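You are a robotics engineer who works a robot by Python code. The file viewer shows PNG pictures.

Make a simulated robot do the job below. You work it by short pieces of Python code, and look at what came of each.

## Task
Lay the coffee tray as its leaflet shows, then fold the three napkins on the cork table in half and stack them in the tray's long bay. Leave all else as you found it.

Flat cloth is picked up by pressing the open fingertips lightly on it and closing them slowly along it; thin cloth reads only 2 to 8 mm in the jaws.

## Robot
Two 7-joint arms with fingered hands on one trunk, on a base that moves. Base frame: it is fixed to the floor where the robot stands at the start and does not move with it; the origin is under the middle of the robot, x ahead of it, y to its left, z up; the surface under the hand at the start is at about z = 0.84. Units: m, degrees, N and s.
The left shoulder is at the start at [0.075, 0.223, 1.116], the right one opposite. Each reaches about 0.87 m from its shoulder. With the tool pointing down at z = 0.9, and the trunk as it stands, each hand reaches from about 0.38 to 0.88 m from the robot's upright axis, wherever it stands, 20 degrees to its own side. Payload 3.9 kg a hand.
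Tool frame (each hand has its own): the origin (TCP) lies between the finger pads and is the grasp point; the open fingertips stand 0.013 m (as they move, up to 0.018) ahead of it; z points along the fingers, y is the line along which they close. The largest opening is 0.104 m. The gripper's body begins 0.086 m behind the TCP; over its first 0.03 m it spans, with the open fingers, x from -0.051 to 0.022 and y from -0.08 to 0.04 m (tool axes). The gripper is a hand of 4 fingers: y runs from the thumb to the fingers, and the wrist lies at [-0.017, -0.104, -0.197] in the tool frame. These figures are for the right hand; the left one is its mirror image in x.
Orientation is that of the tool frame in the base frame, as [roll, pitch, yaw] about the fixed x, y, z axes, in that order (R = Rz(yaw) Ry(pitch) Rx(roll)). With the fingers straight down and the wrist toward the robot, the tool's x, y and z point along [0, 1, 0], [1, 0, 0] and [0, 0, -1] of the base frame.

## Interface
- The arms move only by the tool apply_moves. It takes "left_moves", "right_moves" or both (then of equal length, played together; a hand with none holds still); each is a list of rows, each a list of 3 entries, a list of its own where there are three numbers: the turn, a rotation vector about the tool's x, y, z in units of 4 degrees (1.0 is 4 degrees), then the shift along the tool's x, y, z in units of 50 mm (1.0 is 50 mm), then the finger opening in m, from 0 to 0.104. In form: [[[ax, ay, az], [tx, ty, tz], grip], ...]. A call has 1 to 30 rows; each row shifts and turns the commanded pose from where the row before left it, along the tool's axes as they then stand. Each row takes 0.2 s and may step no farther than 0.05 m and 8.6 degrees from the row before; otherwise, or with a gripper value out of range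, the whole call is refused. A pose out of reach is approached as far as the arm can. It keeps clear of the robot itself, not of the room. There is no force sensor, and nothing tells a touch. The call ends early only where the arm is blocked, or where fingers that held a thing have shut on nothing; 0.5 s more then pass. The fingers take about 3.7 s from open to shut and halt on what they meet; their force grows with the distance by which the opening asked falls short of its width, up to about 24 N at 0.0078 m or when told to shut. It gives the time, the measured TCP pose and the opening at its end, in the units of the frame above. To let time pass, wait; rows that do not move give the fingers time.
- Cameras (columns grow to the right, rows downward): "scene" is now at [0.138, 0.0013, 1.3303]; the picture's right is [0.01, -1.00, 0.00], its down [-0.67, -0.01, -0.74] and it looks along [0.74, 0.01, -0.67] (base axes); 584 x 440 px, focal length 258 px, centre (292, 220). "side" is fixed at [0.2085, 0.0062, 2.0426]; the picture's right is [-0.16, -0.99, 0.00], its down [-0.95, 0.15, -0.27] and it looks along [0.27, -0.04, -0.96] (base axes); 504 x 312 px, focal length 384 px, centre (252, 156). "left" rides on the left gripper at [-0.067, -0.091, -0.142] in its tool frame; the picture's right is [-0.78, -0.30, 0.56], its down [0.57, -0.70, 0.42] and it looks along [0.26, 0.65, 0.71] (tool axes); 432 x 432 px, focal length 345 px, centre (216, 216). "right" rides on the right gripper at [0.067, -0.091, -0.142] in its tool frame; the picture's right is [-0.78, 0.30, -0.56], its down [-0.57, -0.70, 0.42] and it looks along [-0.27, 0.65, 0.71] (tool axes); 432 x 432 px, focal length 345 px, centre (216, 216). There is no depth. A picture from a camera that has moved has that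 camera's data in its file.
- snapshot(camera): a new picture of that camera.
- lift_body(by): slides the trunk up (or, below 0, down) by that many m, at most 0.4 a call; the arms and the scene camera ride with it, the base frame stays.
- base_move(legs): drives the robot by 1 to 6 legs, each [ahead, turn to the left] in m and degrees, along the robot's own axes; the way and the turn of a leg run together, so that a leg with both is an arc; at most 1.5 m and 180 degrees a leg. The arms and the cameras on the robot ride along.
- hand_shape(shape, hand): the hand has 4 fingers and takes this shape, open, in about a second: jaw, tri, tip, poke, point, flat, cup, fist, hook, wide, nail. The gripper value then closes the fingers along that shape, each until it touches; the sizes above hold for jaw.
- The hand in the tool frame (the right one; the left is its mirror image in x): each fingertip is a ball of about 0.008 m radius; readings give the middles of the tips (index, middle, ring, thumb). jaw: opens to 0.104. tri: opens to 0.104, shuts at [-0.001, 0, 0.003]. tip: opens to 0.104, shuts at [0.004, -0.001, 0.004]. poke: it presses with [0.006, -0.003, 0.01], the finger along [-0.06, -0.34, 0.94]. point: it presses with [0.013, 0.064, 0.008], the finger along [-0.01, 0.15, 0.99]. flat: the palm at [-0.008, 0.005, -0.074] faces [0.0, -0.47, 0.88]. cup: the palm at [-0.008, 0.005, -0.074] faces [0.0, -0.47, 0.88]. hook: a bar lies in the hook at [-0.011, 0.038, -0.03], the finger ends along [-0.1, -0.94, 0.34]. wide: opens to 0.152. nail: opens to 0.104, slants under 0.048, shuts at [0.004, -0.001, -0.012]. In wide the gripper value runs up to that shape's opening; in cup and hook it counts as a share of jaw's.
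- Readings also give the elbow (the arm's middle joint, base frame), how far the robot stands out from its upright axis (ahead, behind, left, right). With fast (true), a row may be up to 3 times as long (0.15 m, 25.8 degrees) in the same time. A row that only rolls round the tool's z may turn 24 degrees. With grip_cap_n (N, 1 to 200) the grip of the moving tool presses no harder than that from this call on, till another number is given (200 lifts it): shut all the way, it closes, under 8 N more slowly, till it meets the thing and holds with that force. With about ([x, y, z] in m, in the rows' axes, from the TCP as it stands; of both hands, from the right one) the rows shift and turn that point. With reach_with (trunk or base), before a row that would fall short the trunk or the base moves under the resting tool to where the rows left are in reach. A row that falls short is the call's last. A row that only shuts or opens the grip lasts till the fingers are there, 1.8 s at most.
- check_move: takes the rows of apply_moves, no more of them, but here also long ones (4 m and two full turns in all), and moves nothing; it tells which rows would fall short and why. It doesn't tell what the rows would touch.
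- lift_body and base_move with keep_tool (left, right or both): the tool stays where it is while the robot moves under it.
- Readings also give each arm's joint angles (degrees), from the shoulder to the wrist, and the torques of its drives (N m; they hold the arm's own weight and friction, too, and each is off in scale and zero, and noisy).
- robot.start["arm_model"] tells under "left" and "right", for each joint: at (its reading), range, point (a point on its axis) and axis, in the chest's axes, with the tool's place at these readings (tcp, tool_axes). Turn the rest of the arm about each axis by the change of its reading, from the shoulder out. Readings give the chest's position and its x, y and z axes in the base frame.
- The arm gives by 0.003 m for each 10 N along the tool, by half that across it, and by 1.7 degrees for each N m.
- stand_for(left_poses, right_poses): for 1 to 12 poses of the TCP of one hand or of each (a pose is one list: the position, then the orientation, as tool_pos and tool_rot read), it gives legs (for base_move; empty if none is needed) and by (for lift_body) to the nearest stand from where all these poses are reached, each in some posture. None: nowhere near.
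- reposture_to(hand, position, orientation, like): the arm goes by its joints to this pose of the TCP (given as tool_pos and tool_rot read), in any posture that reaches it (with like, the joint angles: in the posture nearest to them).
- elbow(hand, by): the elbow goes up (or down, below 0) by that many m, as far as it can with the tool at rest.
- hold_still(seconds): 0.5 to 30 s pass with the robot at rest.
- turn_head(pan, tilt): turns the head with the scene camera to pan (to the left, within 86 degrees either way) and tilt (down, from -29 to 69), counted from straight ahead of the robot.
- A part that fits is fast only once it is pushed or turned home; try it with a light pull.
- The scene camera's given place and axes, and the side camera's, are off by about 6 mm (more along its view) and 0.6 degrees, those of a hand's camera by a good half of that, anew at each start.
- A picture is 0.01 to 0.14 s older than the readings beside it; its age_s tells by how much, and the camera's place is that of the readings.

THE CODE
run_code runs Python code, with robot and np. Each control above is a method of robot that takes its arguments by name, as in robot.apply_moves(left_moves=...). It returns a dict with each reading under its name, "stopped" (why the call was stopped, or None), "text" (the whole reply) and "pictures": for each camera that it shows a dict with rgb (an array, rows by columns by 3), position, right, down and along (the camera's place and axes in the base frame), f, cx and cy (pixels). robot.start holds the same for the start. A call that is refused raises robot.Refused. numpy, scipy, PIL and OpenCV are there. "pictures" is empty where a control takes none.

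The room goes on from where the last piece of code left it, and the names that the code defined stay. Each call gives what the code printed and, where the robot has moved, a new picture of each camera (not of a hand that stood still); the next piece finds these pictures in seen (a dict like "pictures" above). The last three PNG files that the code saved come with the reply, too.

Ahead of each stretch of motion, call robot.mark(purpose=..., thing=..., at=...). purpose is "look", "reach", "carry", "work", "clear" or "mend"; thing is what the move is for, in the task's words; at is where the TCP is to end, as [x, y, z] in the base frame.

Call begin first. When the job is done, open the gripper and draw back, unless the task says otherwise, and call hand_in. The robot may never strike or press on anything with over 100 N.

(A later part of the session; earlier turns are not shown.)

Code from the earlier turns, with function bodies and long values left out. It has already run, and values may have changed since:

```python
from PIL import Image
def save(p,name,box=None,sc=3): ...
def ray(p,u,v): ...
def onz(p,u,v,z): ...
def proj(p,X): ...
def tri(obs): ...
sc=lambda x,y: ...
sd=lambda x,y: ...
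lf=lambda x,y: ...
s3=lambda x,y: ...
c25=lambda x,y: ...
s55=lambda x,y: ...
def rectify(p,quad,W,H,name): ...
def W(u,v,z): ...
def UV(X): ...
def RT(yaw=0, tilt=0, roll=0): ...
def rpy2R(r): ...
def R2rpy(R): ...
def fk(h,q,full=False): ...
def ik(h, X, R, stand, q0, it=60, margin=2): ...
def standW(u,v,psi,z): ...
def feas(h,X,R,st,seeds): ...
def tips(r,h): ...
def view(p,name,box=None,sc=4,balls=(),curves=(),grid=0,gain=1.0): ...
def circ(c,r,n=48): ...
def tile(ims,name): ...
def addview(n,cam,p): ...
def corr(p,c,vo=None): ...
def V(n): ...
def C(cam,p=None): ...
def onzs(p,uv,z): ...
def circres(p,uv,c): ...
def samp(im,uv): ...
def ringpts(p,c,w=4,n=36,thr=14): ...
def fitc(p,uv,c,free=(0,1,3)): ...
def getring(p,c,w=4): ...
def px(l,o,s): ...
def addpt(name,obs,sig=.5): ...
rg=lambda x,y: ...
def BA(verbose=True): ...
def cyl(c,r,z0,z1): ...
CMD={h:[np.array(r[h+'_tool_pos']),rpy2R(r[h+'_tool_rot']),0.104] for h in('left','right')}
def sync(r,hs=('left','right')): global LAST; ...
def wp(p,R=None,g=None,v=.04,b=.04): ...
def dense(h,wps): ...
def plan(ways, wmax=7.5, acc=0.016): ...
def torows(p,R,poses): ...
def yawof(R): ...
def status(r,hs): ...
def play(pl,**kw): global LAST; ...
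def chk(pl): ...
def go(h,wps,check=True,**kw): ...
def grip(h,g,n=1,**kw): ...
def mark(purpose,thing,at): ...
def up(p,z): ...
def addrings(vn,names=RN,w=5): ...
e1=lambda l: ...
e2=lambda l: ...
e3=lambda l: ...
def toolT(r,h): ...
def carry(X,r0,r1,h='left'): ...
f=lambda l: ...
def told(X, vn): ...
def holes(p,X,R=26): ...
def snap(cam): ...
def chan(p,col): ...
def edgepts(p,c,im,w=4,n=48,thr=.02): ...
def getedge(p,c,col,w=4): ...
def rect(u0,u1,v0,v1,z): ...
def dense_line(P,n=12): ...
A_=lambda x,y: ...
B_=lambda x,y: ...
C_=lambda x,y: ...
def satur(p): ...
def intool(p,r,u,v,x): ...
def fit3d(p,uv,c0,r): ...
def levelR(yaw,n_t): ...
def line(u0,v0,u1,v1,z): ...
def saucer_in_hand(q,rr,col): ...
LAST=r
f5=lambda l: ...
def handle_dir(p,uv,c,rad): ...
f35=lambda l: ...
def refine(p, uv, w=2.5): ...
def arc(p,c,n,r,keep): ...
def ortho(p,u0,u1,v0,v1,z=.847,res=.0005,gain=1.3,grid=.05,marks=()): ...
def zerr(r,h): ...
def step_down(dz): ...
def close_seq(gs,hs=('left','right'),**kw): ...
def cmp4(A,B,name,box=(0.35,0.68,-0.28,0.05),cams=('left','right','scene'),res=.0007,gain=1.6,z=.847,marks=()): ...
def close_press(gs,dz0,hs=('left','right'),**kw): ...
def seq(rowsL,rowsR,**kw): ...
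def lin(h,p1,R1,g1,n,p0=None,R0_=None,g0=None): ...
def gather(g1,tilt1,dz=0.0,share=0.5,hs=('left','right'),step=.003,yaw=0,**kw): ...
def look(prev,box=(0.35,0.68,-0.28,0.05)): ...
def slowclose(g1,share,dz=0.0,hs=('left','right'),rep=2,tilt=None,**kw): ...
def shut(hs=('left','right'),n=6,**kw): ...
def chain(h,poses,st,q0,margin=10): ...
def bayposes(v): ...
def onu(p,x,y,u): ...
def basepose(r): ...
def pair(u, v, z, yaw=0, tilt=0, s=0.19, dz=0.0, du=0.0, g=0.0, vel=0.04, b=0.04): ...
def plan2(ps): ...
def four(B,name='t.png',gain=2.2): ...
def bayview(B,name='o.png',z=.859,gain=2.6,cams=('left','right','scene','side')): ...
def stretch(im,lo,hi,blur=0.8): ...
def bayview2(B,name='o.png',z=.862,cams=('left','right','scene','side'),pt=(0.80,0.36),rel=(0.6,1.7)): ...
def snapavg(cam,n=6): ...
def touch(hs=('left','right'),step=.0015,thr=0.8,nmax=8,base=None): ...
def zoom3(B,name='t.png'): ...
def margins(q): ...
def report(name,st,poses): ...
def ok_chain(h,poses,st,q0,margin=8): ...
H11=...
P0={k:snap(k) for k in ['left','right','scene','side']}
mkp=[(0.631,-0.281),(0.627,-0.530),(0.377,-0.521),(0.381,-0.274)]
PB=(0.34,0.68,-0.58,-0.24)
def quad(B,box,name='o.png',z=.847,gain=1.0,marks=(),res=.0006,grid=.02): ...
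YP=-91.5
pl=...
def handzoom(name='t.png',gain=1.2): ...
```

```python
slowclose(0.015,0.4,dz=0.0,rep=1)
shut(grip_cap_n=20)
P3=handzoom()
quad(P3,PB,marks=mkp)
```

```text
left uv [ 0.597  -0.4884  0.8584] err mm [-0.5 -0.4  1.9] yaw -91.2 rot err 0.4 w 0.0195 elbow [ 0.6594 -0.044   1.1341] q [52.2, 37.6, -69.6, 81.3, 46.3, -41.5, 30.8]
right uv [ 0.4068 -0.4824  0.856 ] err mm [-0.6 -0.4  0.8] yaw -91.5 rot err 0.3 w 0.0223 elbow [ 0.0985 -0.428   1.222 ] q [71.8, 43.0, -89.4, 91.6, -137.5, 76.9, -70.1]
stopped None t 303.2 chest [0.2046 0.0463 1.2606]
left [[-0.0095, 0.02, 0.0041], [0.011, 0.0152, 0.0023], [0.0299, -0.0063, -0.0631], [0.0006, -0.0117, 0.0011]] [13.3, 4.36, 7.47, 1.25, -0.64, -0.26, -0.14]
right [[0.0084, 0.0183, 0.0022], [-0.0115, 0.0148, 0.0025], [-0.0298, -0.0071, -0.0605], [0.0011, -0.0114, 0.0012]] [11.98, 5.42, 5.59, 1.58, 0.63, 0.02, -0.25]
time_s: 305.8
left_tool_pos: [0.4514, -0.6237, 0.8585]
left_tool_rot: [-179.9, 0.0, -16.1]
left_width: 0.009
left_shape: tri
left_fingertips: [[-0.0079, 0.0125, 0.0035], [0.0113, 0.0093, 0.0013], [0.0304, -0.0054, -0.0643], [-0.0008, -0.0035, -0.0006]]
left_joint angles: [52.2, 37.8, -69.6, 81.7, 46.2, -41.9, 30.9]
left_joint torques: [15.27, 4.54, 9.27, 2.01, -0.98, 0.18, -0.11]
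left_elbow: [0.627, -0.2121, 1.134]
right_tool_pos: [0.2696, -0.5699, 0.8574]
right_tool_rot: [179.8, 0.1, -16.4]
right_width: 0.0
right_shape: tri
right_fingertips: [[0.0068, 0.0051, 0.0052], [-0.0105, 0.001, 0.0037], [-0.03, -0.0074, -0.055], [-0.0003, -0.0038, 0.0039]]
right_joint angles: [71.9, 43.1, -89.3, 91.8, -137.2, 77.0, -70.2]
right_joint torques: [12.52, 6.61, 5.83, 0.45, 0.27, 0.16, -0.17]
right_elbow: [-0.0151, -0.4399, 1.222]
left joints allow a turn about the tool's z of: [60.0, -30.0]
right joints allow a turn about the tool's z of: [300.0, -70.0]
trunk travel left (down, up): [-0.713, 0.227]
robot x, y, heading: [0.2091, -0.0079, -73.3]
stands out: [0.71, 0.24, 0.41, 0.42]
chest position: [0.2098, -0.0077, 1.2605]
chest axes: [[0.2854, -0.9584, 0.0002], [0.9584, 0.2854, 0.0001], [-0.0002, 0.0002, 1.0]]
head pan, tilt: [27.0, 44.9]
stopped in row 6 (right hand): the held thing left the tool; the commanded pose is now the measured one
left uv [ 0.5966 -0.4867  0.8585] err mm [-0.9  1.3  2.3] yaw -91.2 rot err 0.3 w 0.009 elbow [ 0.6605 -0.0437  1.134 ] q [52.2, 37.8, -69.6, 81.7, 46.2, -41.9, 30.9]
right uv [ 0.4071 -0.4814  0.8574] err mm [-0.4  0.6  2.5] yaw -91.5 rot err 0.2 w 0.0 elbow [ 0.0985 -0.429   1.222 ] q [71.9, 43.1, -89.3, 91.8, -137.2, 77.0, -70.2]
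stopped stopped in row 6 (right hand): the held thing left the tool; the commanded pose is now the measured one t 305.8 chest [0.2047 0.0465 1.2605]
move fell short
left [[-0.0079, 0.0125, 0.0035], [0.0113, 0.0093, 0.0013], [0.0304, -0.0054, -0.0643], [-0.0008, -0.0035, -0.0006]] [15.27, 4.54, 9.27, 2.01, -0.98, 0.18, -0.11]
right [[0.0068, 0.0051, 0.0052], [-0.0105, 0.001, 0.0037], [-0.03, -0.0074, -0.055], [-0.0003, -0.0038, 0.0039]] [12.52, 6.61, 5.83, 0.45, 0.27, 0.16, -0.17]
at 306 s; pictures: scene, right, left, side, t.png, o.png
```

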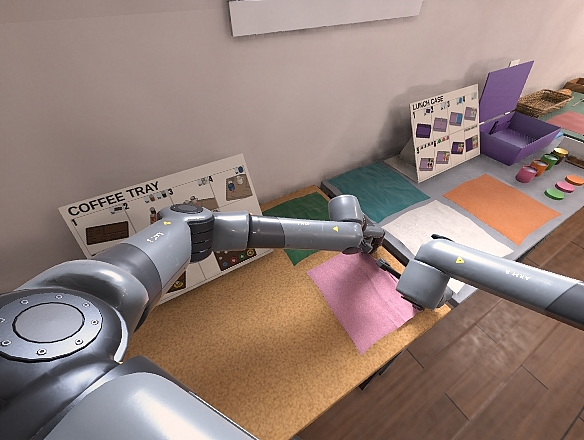

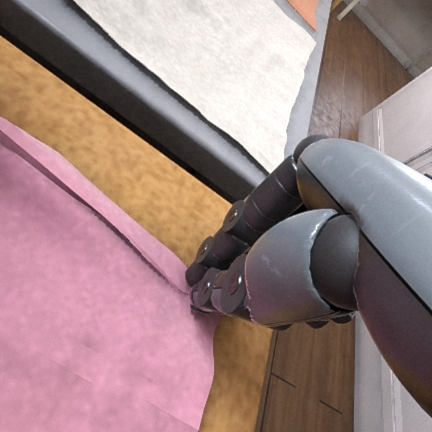

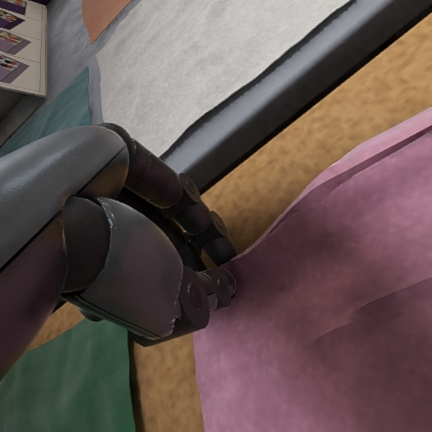

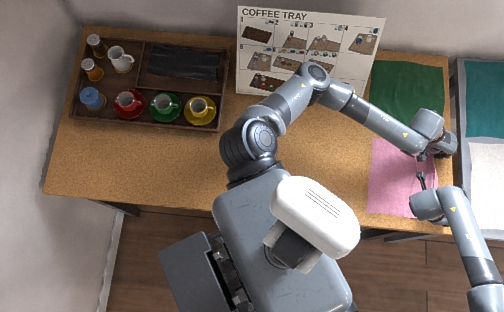

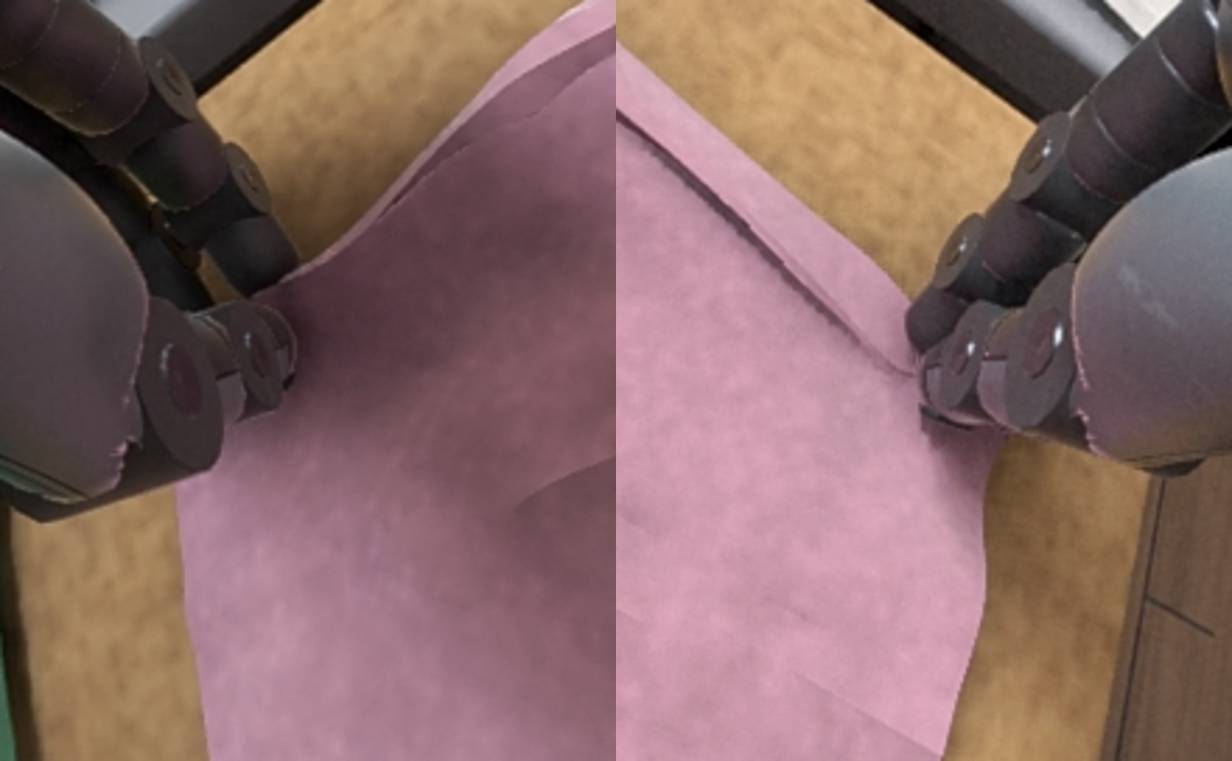

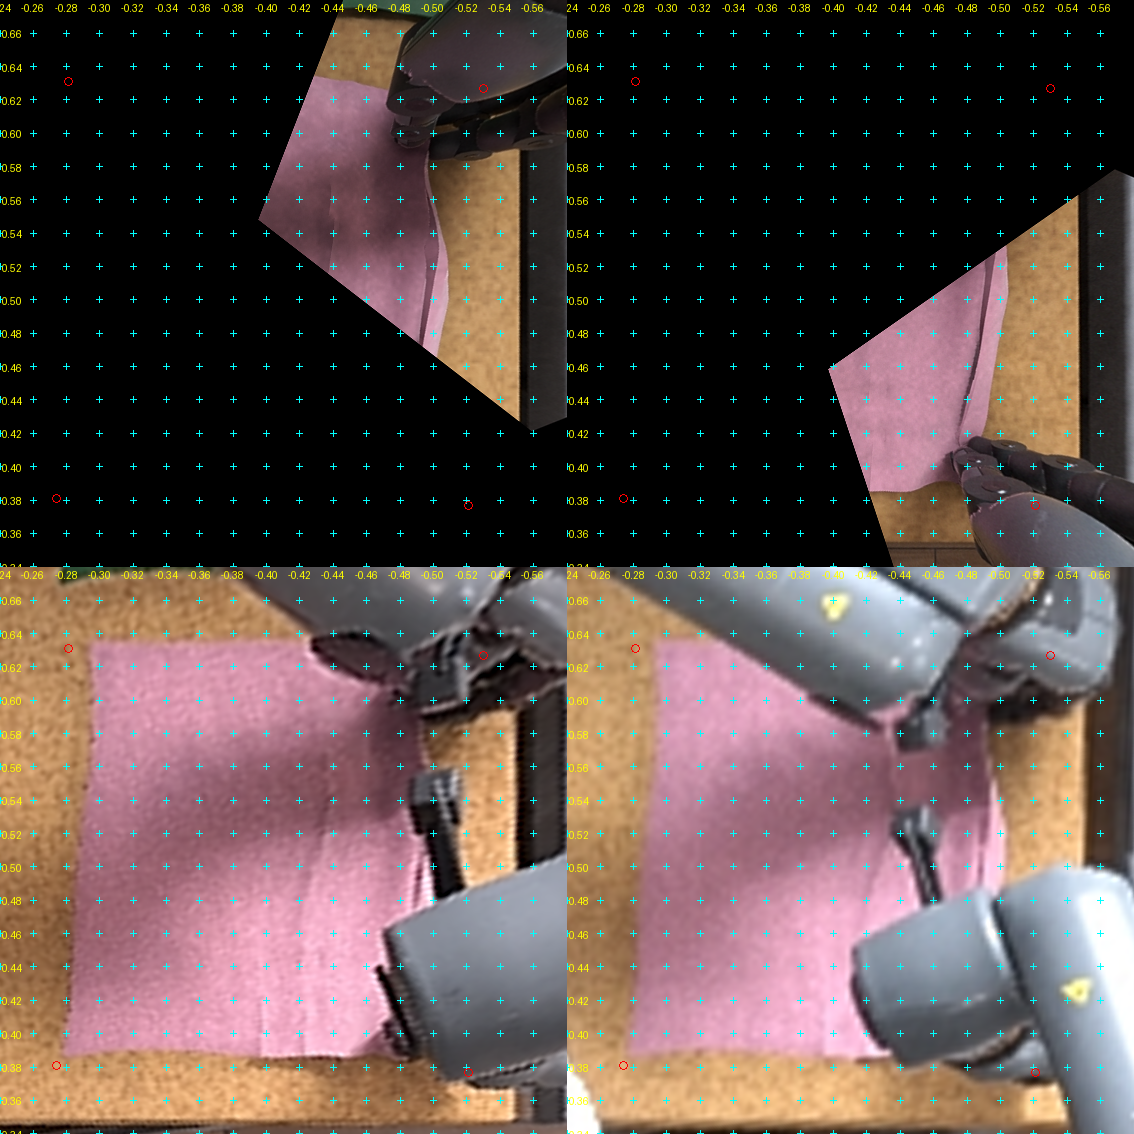

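```python
mark('mend','pink napkin',W(0.407,-0.487,0.857))
pL=CMD['left'][0];pR=CMD['right'][0]
aL=lin('left',pL+[0,0,.016],RT(YP),0.0,4);aL+= [aL[-1]]*8
aR=lin('right',pR+[0,0,.012],RT(YP),0.03,3,g0=0.03)
aR+=lin('right',W(0.407,-0.487,0.872),RT(YP),0.08,9,aR[-1][0],aR[-1][1],0.04)
try: r=play({'left':aL,'right':aR})
except RuntimeError as e: print(e)
for h in ('left','right'): print(h,LAST[h+'_fingertips'],LAST[h+'_joint torques'])
P4=handzoom()
quad(P4,PB,marks=mkp)
```

```text
left uv [ 0.5976 -0.4871  0.873 ] err mm [ 1.  -0.4 -1.5] yaw -91.2 rot err 0.3 w 0.0042 elbow [ 0.6643 -0.0427  1.1399] q [52.9, 39.0, -68.8, 83.6, 47.2, -43.4, 30.8]
right uv [ 0.4078 -0.4867  0.8714] err mm [ 0.8  0.3 -0.6] yaw -91.5 rot err 0.1 w 0.0802 elbow [ 0.0948 -0.4301  1.231 ] q [73.0, 44.3, -88.6, 92.5, -135.9, 77.4, -71.4]
stopped None t 310.4 chest [0.205  0.0462 1.2606]
left [[-0.0078, 0.0121, 0.0044], [0.0105, 0.0068, 0.0032], [0.0304, -0.0054, -0.0643], [0.0006, -0.0041, 0.0006]] [16.44, 3.03, 9.66, 2.28, -1.07, 0.49, -0.03]
right [[0.0111, 0.0484, 0.0045], [-0.011, 0.0472, 0.004], [-0.0305, -0.0073, -0.0539], [0.0, -0.0494, 0.003]] [14.16, 7.63, 6.6, 0.46, 0.11, 0.16, -0.13]
at 310 s; pictures: scene, right, left, side, t.png, o.png
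```

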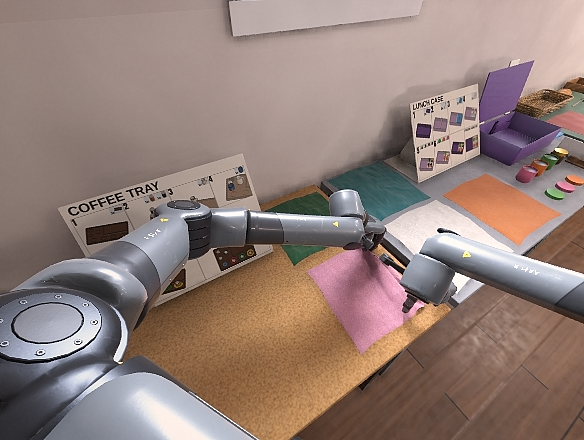

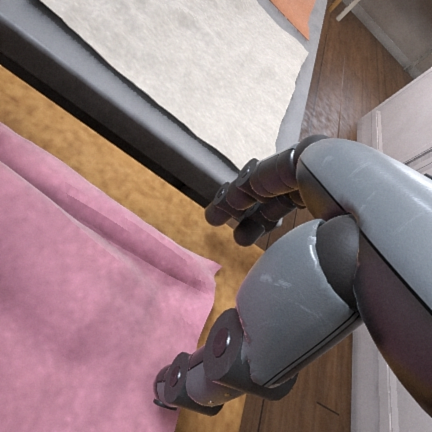

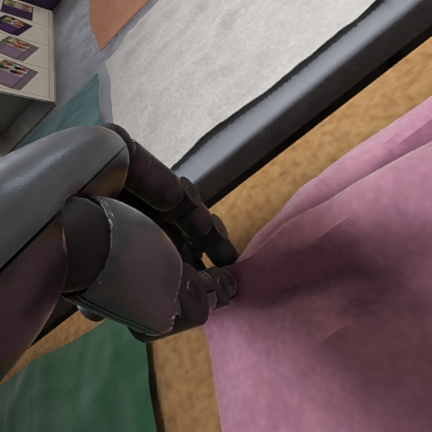

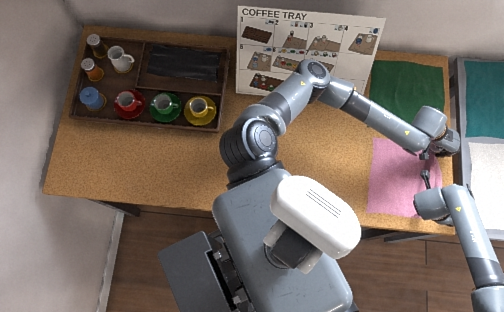

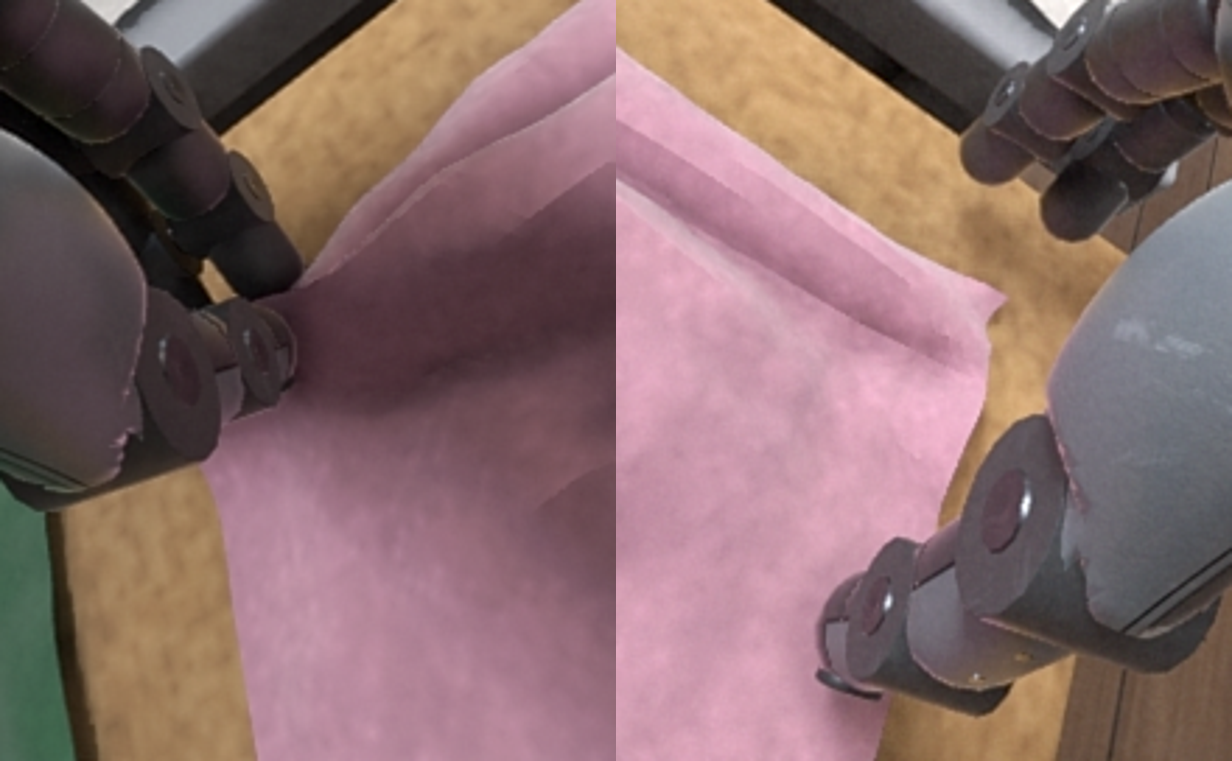

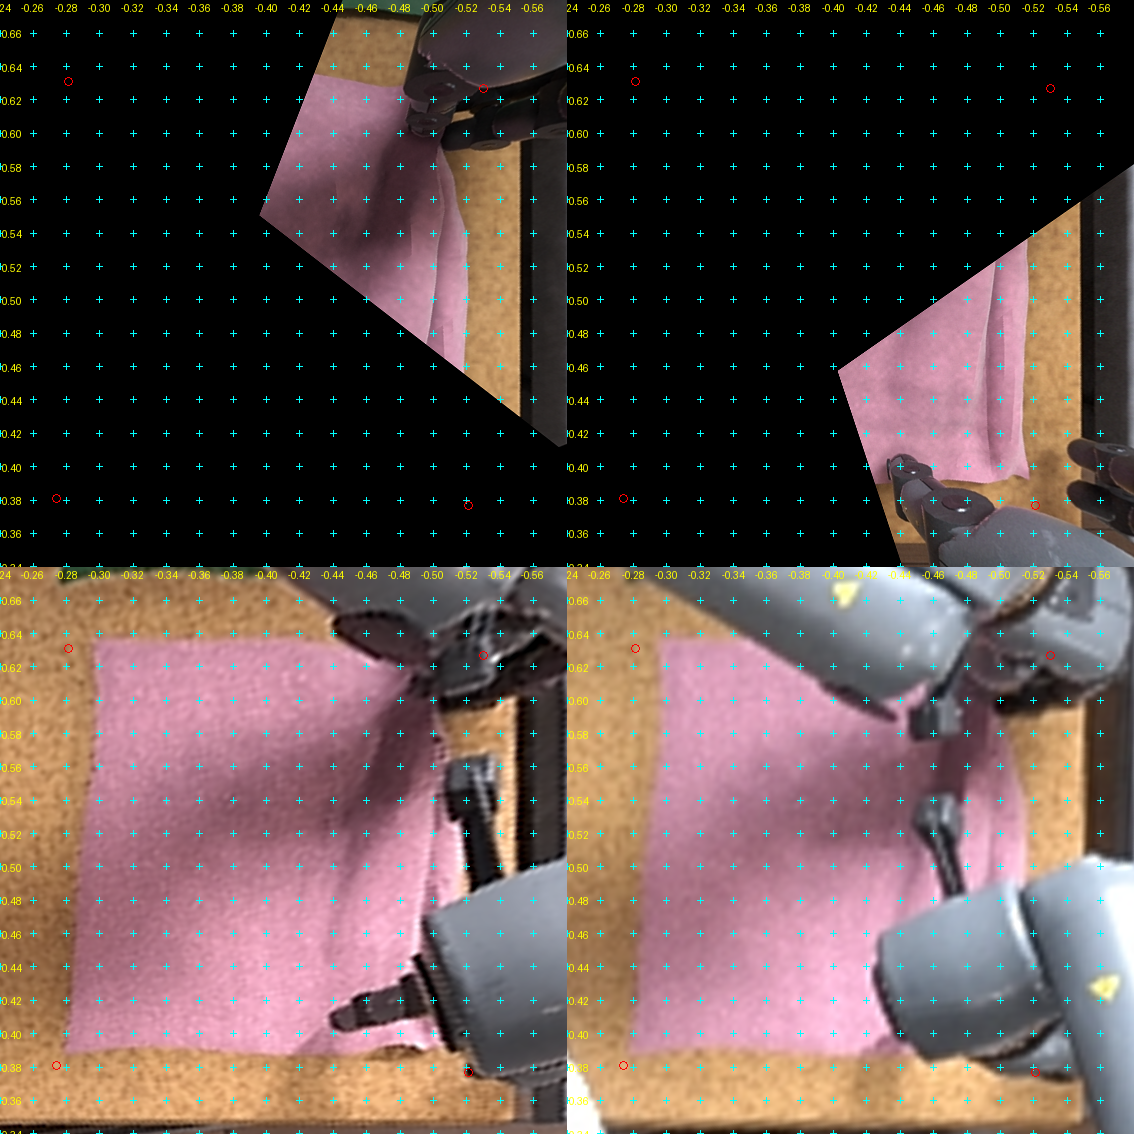

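```python
sync(LAST,['right'])
YR=-88
r=go('right',[wp(W(0.417,-0.491,0.868),RT(YR),0.056,v=.004,b=.003),wp(W(0.417,-0.491,0.8548),RT(YR),0.056,v=.005)])
print(LAST['right_fingertips'],LAST['right_joint torques'])
mark('work','pink napkin',W(0.417,-0.472,0.857))
slowclose(0.017,0.42,dz=0.0,hs=('right',),grip_cap_n=7)
P5=handzoom()
```

```text
right uv [ 0.4172 -0.4914  0.856 ] err mm [ 0.2 -0.4  1.2] yaw -88.2 rot err 0.5 w 0.055 elbow [ 0.0995 -0.4288  1.2228] q [72.0, 42.9, -89.3, 89.6, -137.3, 73.2, -73.8]
stopped None t 312.1 chest [0.2049 0.0466 1.2606]
[[0.0095, 0.0355, 0.0034], [-0.0114, 0.0349, 0.0037], [-0.0305, -0.0073, -0.0539], [0.0008, -0.0361, 0.0035]] [12.55, 7.4, 6.11, 0.52, 0.37, -0.08, -0.22]
right uv [ 0.4164 -0.476   0.8559] err mm [-0.  -1.4  1.1] yaw -87.8 rot err 0.3 w 0.0181 elbow [ 0.1006 -0.4285  1.223 ] q [72.2, 42.6, -89.7, 92.0, -137.7, 74.9, -72.2]
stopped None t 318.9 chest [0.205  0.0462 1.2605]
right [[0.0084, 0.0157, 0.0044], [-0.0107, 0.0158, 0.0042], [-0.0305, -0.0073, -0.0539], [-0.0004, -0.0149, 0.0021]] [12.2, 5.69, 5.89, 1.22, 0.55, -0.07, -0.22]
at 319 s; pictures: scene, right, side, t.png
```

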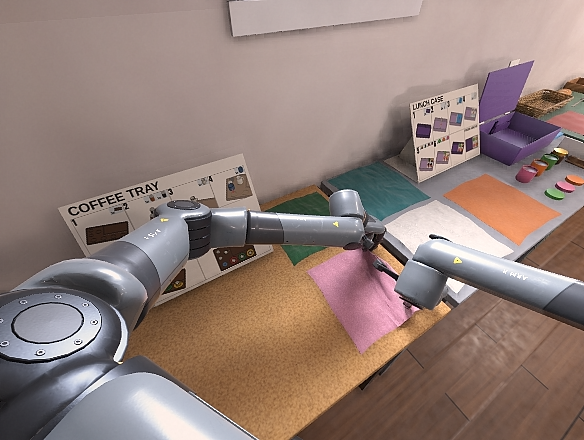

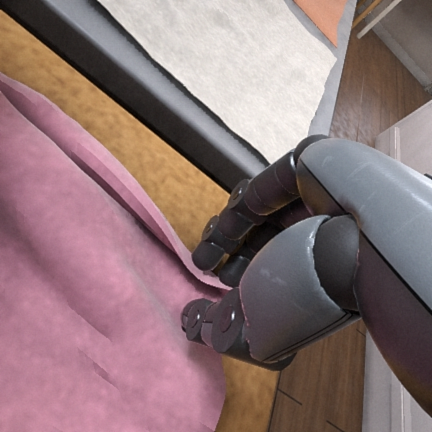

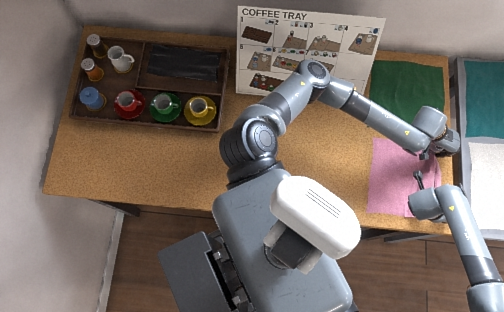

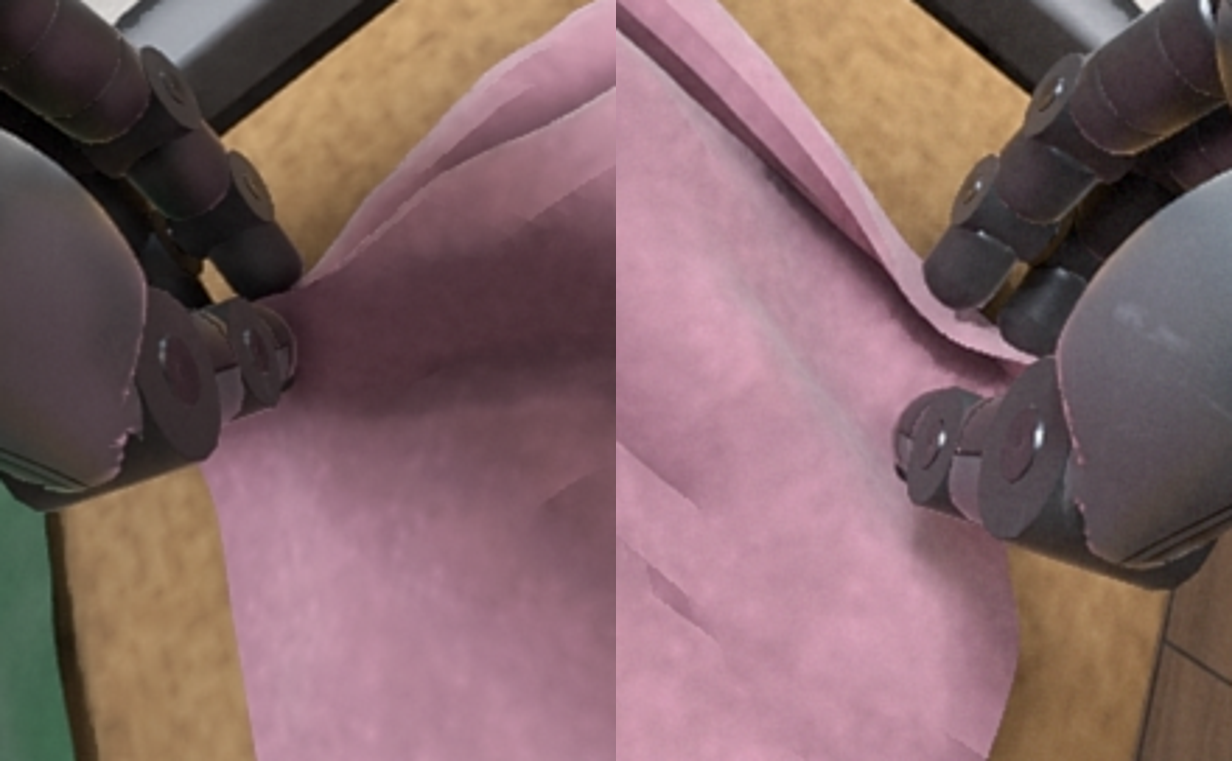

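```python
p0,R_,g0=CMD['right'];y=R_[:,1].copy();y[2]=0
rows=[(p0+y*0.005*min(1,(i+1)/4)-np.array([0,0,.0004+.00005*i]),R_,0.0) for i in range(9)]
try: play({'right':rows},grip_cap_n=7)
except RuntimeError as e: print(e)
print(LAST['right_fingertips'],LAST['right_joint torques'])
P6=handzoom()
```

```text
right uv [ 0.4166 -0.48    0.8568] err mm [ 0.  -0.4  2.8] yaw -87.7 rot err 0.4 w 0.0 elbow [ 0.1006 -0.4285  1.223 ] q [72.2, 42.8, -89.6, 91.3, -137.4, 74.3, -72.9]
stopped None t 321.5 chest [0.205  0.0467 1.2606]
[[0.007, 0.0017, 0.003], [-0.0099, 0.0035, 0.0047], [-0.0294, -0.0066, -0.0635], [0.0001, -0.0121, 0.0039]] [11.15, 7.3, 4.7, -0.15, 0.26, 0.22, -0.21]
at 321 s; pictures: scene, right, side, t.png
```

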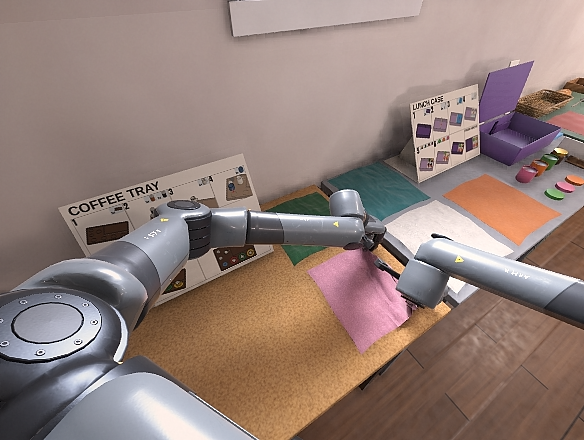

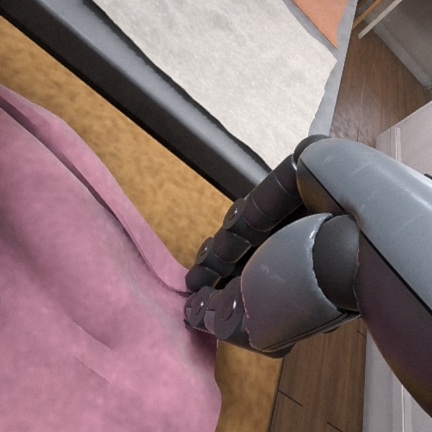

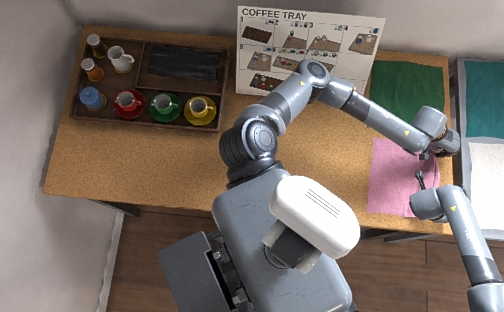

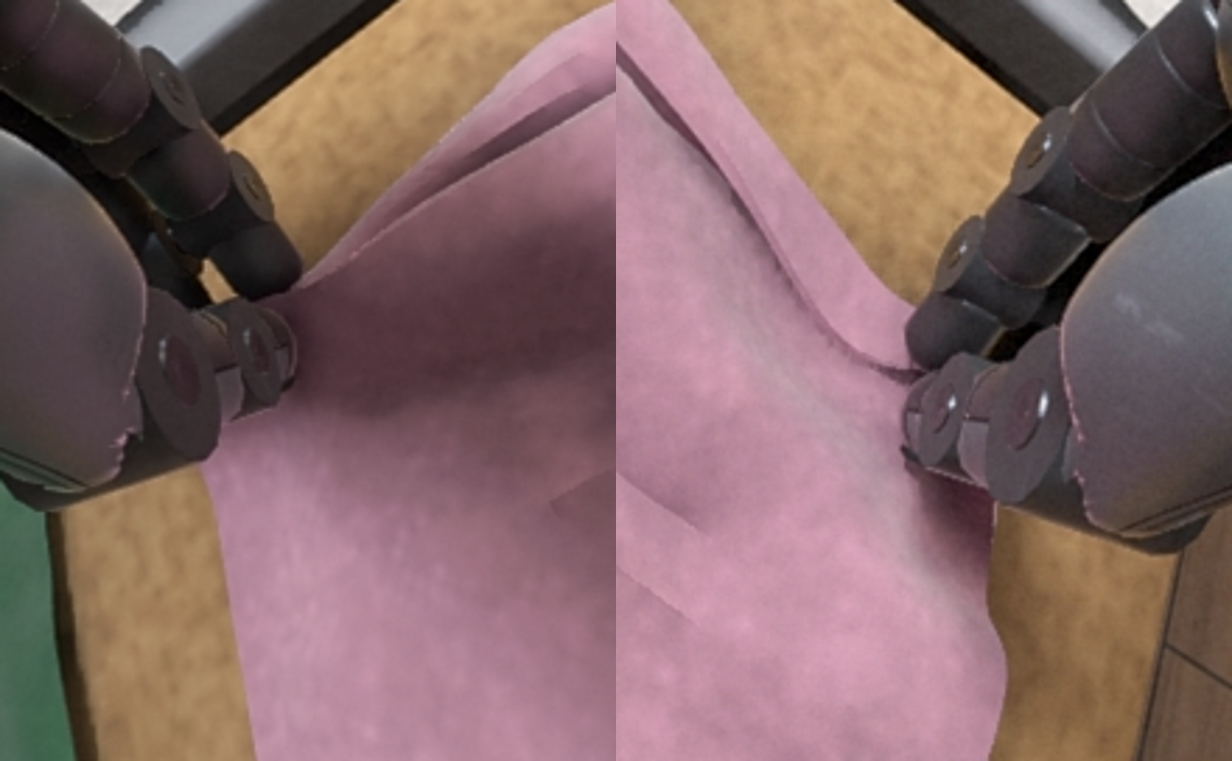

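```python
mark('mend','pink napkin',W(0.417,-0.48,0.857))
pR=CMD['right'][0]
aR=lin('right',up(pR,0.874),RT(YR),0.03,3,g0=0.03)
aR+=lin('right',W(0.417,-0.482,0.876),RT(YR),0.078,9,aR[-1][0],aR[-1][1],0.04)
try: r=play({'right':aR})
except RuntimeError as e: print(e)
P7=handzoom()
quad(P7,PB,marks=mkp)
```

```text
right uv [ 0.4161 -0.4836  0.8765] err mm [-0.9 -1.6  0.5] yaw -87.7 rot err 0.4 w 0.0788 elbow [ 0.0951 -0.4308  1.2351] q [73.8, 44.6, -88.8, 93.2, -135.7, 75.4, -74.0]
stopped None t 326.1 chest [0.2052 0.046  1.2605]
at 326 s; pictures: scene, right, side, t.png, o.png
```

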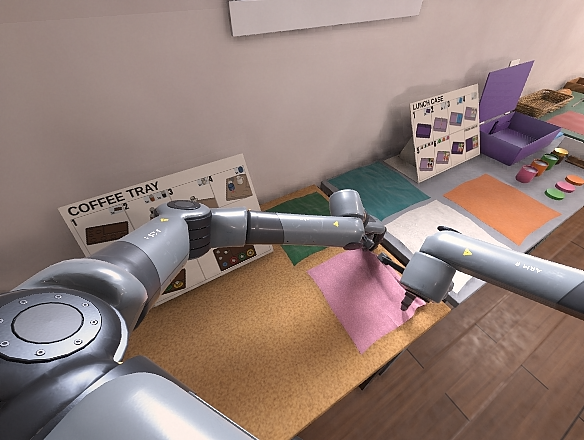

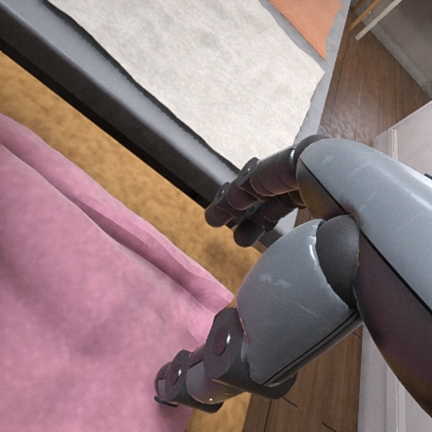

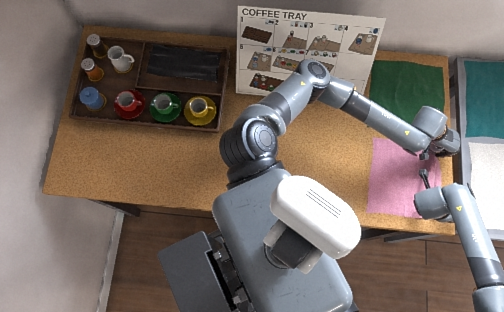

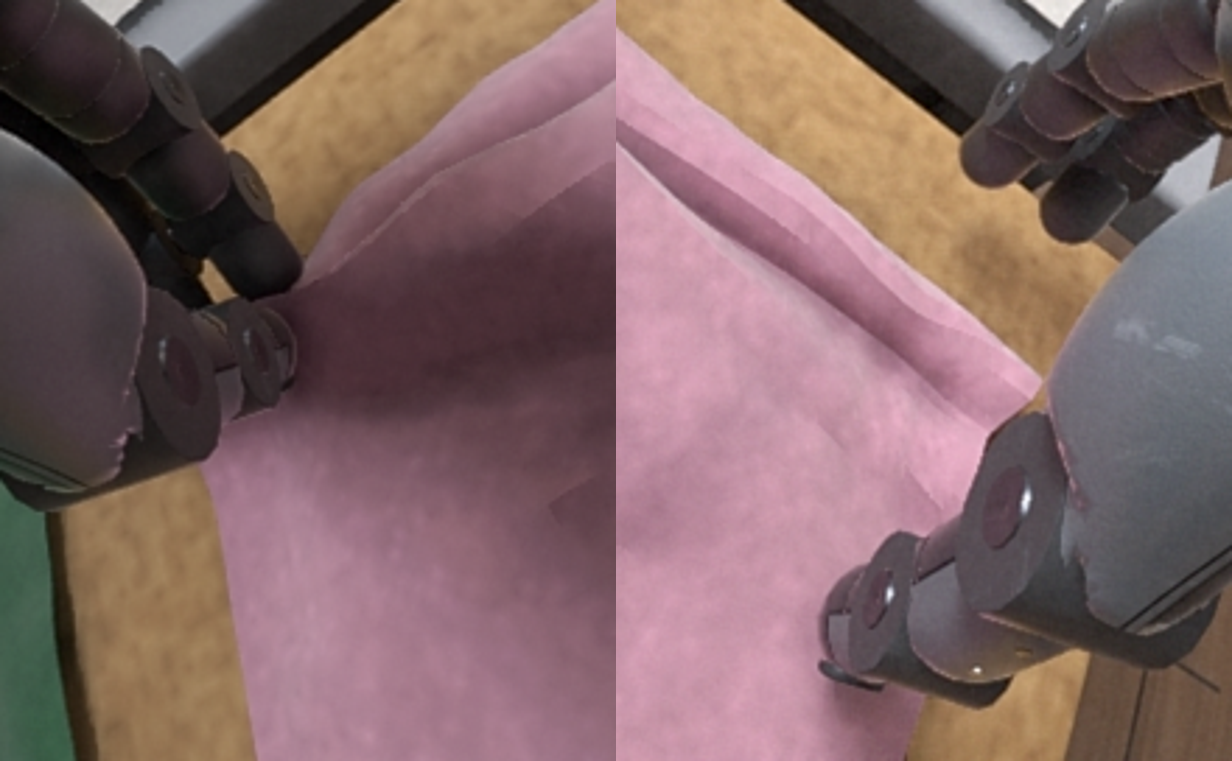

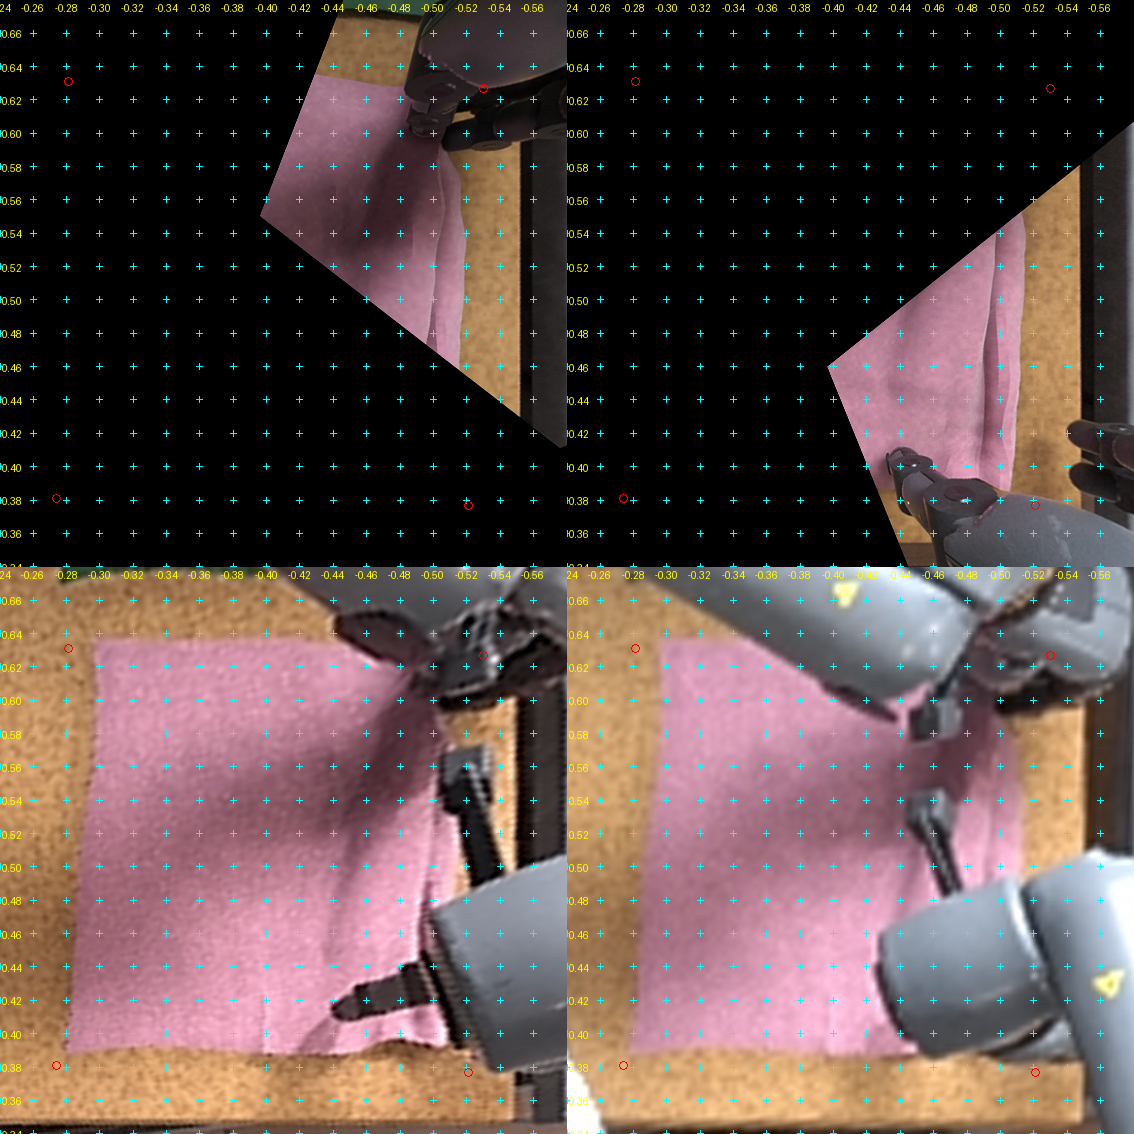

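```python
sync(LAST,['right'])
r=go('right',[wp(W(0.416,-0.479,0.866),RT(YR,1.0),0.063,v=.006,b=.003),wp(W(0.416,-0.479,0.8538),RT(YR,1.0),0.063,v=.005)],grip_cap_n=14)
print(LAST['right_fingertips'],LAST['right_joint torques'])
mark('work','pink napkin',W(0.416,-0.472,0.857))
slowclose(0.030,0.15,dz=0.0,hs=('right',))
P8=handzoom()
quad(P8,PB,marks=mkp)
```

```text
right uv [ 0.4171 -0.4791  0.8564] err mm [ 1.1 -0.1  2.6] yaw -88.2 rot err 0.3 w 0.0626 elbow [ 0.1034 -0.4277  1.223 ] q [72.4, 42.1, -89.9, 91.4, -138.3, 75.3, -71.6]
stopped None t 327.6 chest [0.205  0.0467 1.2606]
[[0.0096, 0.0394, 0.0044], [-0.0109, 0.0398, 0.0038], [-0.0295, -0.0072, -0.0537], [-0.0001, -0.0395, 0.0032]] [10.83, 6.6, 4.75, 0.33, 0.46, -0.06, -0.27]
right uv [ 0.4175 -0.4742  0.8563] err mm [ 1.6 -0.1  2.5] yaw -88.2 rot err 0.3 w 0.0277 elbow [ 0.1044 -0.4275  1.2219] q [72.4, 41.9, -90.0, 92.0, -138.4, 75.8, -71.1]
stopped None t 334.2 chest [0.205  0.0469 1.2605]
right [[0.0093, 0.0215, 0.0035], [-0.0108, 0.0225, 0.003], [-0.0304, -0.0054, -0.0595], [0.0001, -0.021, 0.0029]] [11.37, 7.98, 4.69, -0.81, 0.15, 0.21, -0.26]
at 334 s; pictures: scene, right, side, t.png, o.png
```

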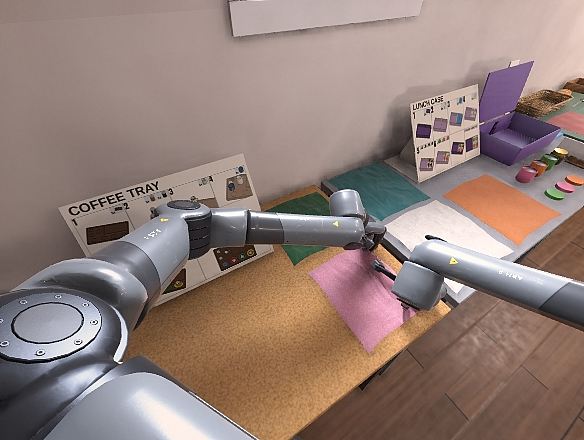

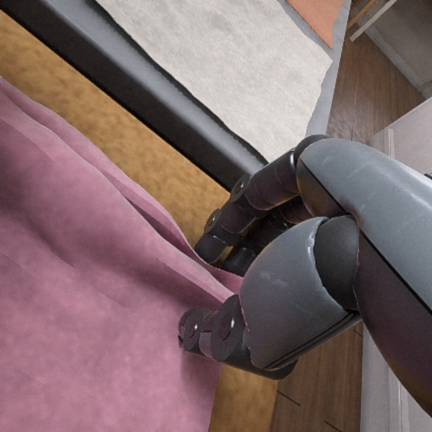

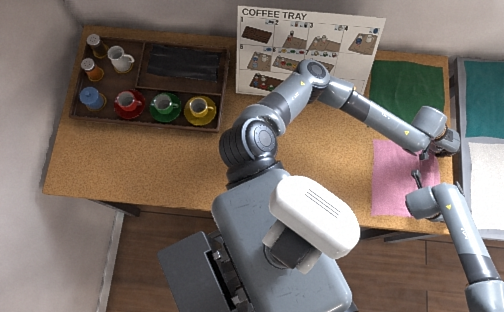

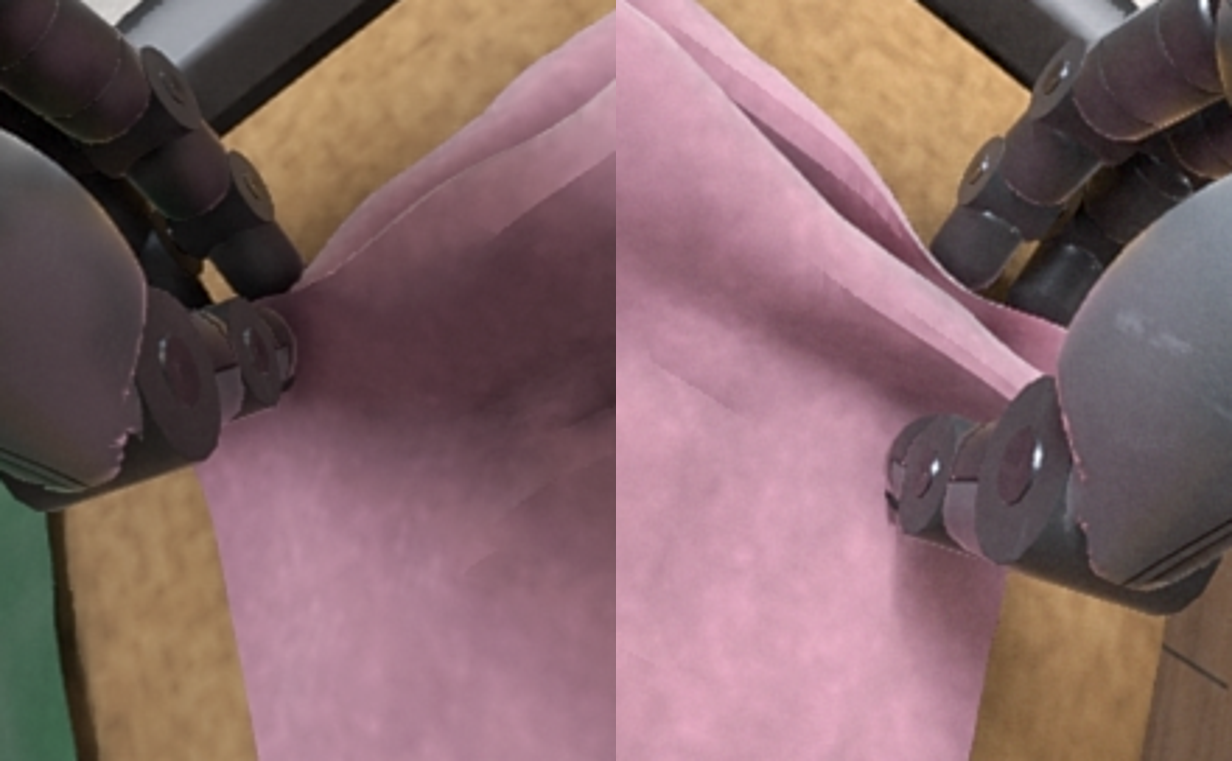

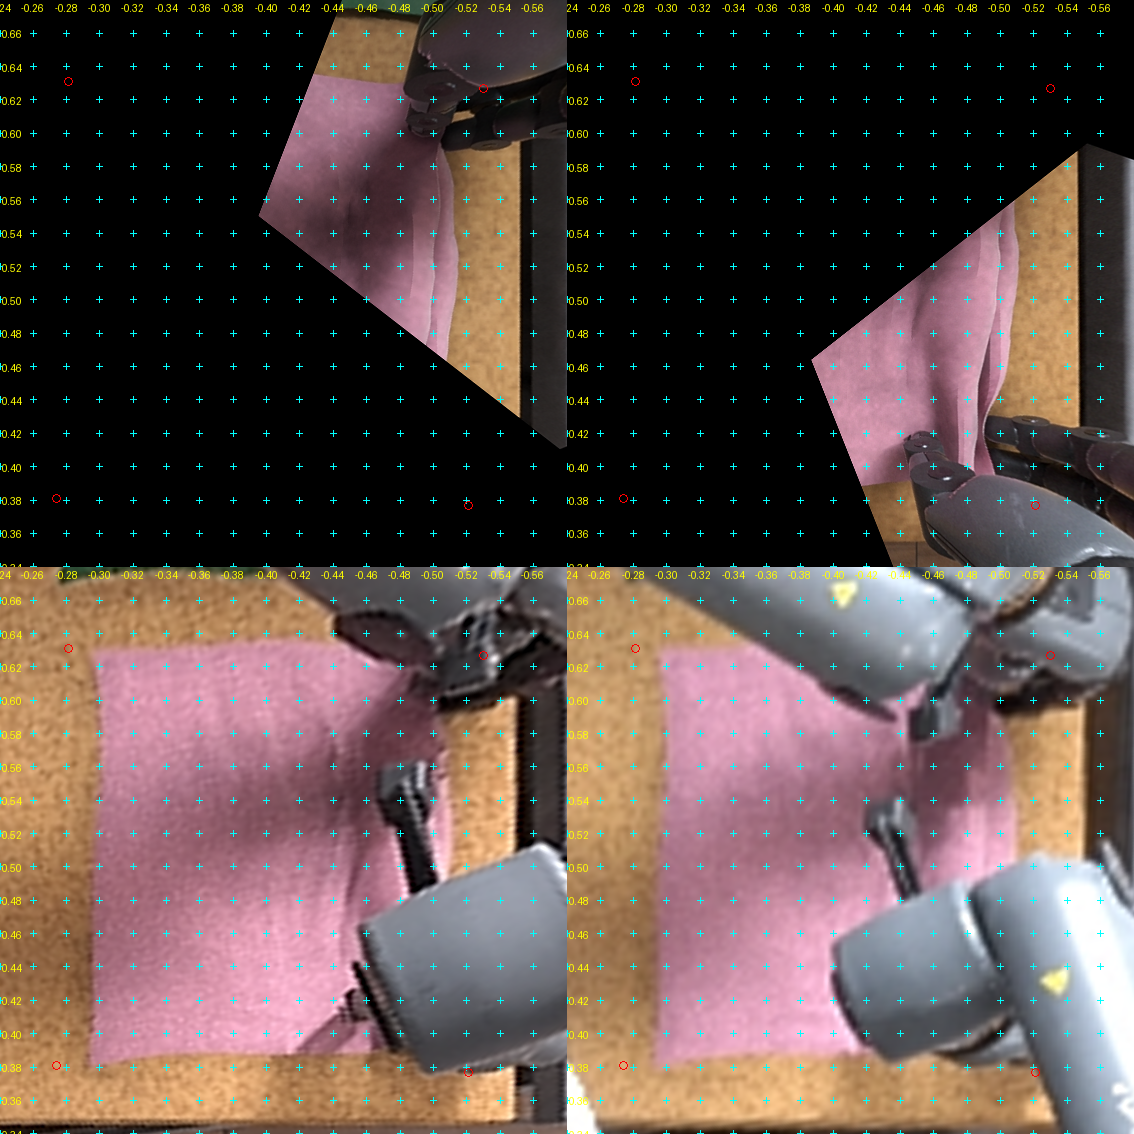

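```python
slowclose(0.015,-0.3,dz=-0.001,hs=('right',),rep=1)
shut(hs=('right',),grip_cap_n=20)
P9=handzoom()
quad(P9,PB,marks=mkp)
```

```text
right uv [ 0.4163 -0.4791  0.8554] err mm [ 0.3 -0.5  0.6] yaw -88.3 rot err 0.3 w 0.0126 elbow [ 0.1034 -0.4278  1.223 ] q [72.4, 42.1, -90.1, 91.6, -138.6, 75.5, -71.3]
stopped None t 335.9 chest [0.2049 0.0462 1.2605]
right [[0.0082, 0.013, 0.0029], [-0.0109, 0.0113, 0.0024], [-0.0299, -0.0059, -0.063], [0.0013, -0.0054, 0.0001]] [12.69, 7.41, 5.92, 0.63, 0.28, 0.1, -0.2]
right uv [ 0.4163 -0.4785  0.8557] err mm [0.4 0.  1.2] yaw -88.2 rot err 0.2 w 0.005 elbow [ 0.1034 -0.4278  1.223 ] q [72.4, 42.1, -90.1, 91.6, -138.6, 75.5, -71.3]
stopped None t 337.8 chest [0.2047 0.0465 1.2605]
right [[0.0082, 0.01, 0.0043], [-0.0106, 0.0089, 0.0024], [-0.0301, -0.0042, -0.0636], [0.0005, -0.0071, 0.0007]] [12.4, 7.48, 5.8, 0.46, 0.17, 0.03, -0.17]
at 338 s; pictures: scene, right, side, t.png, o.png
```

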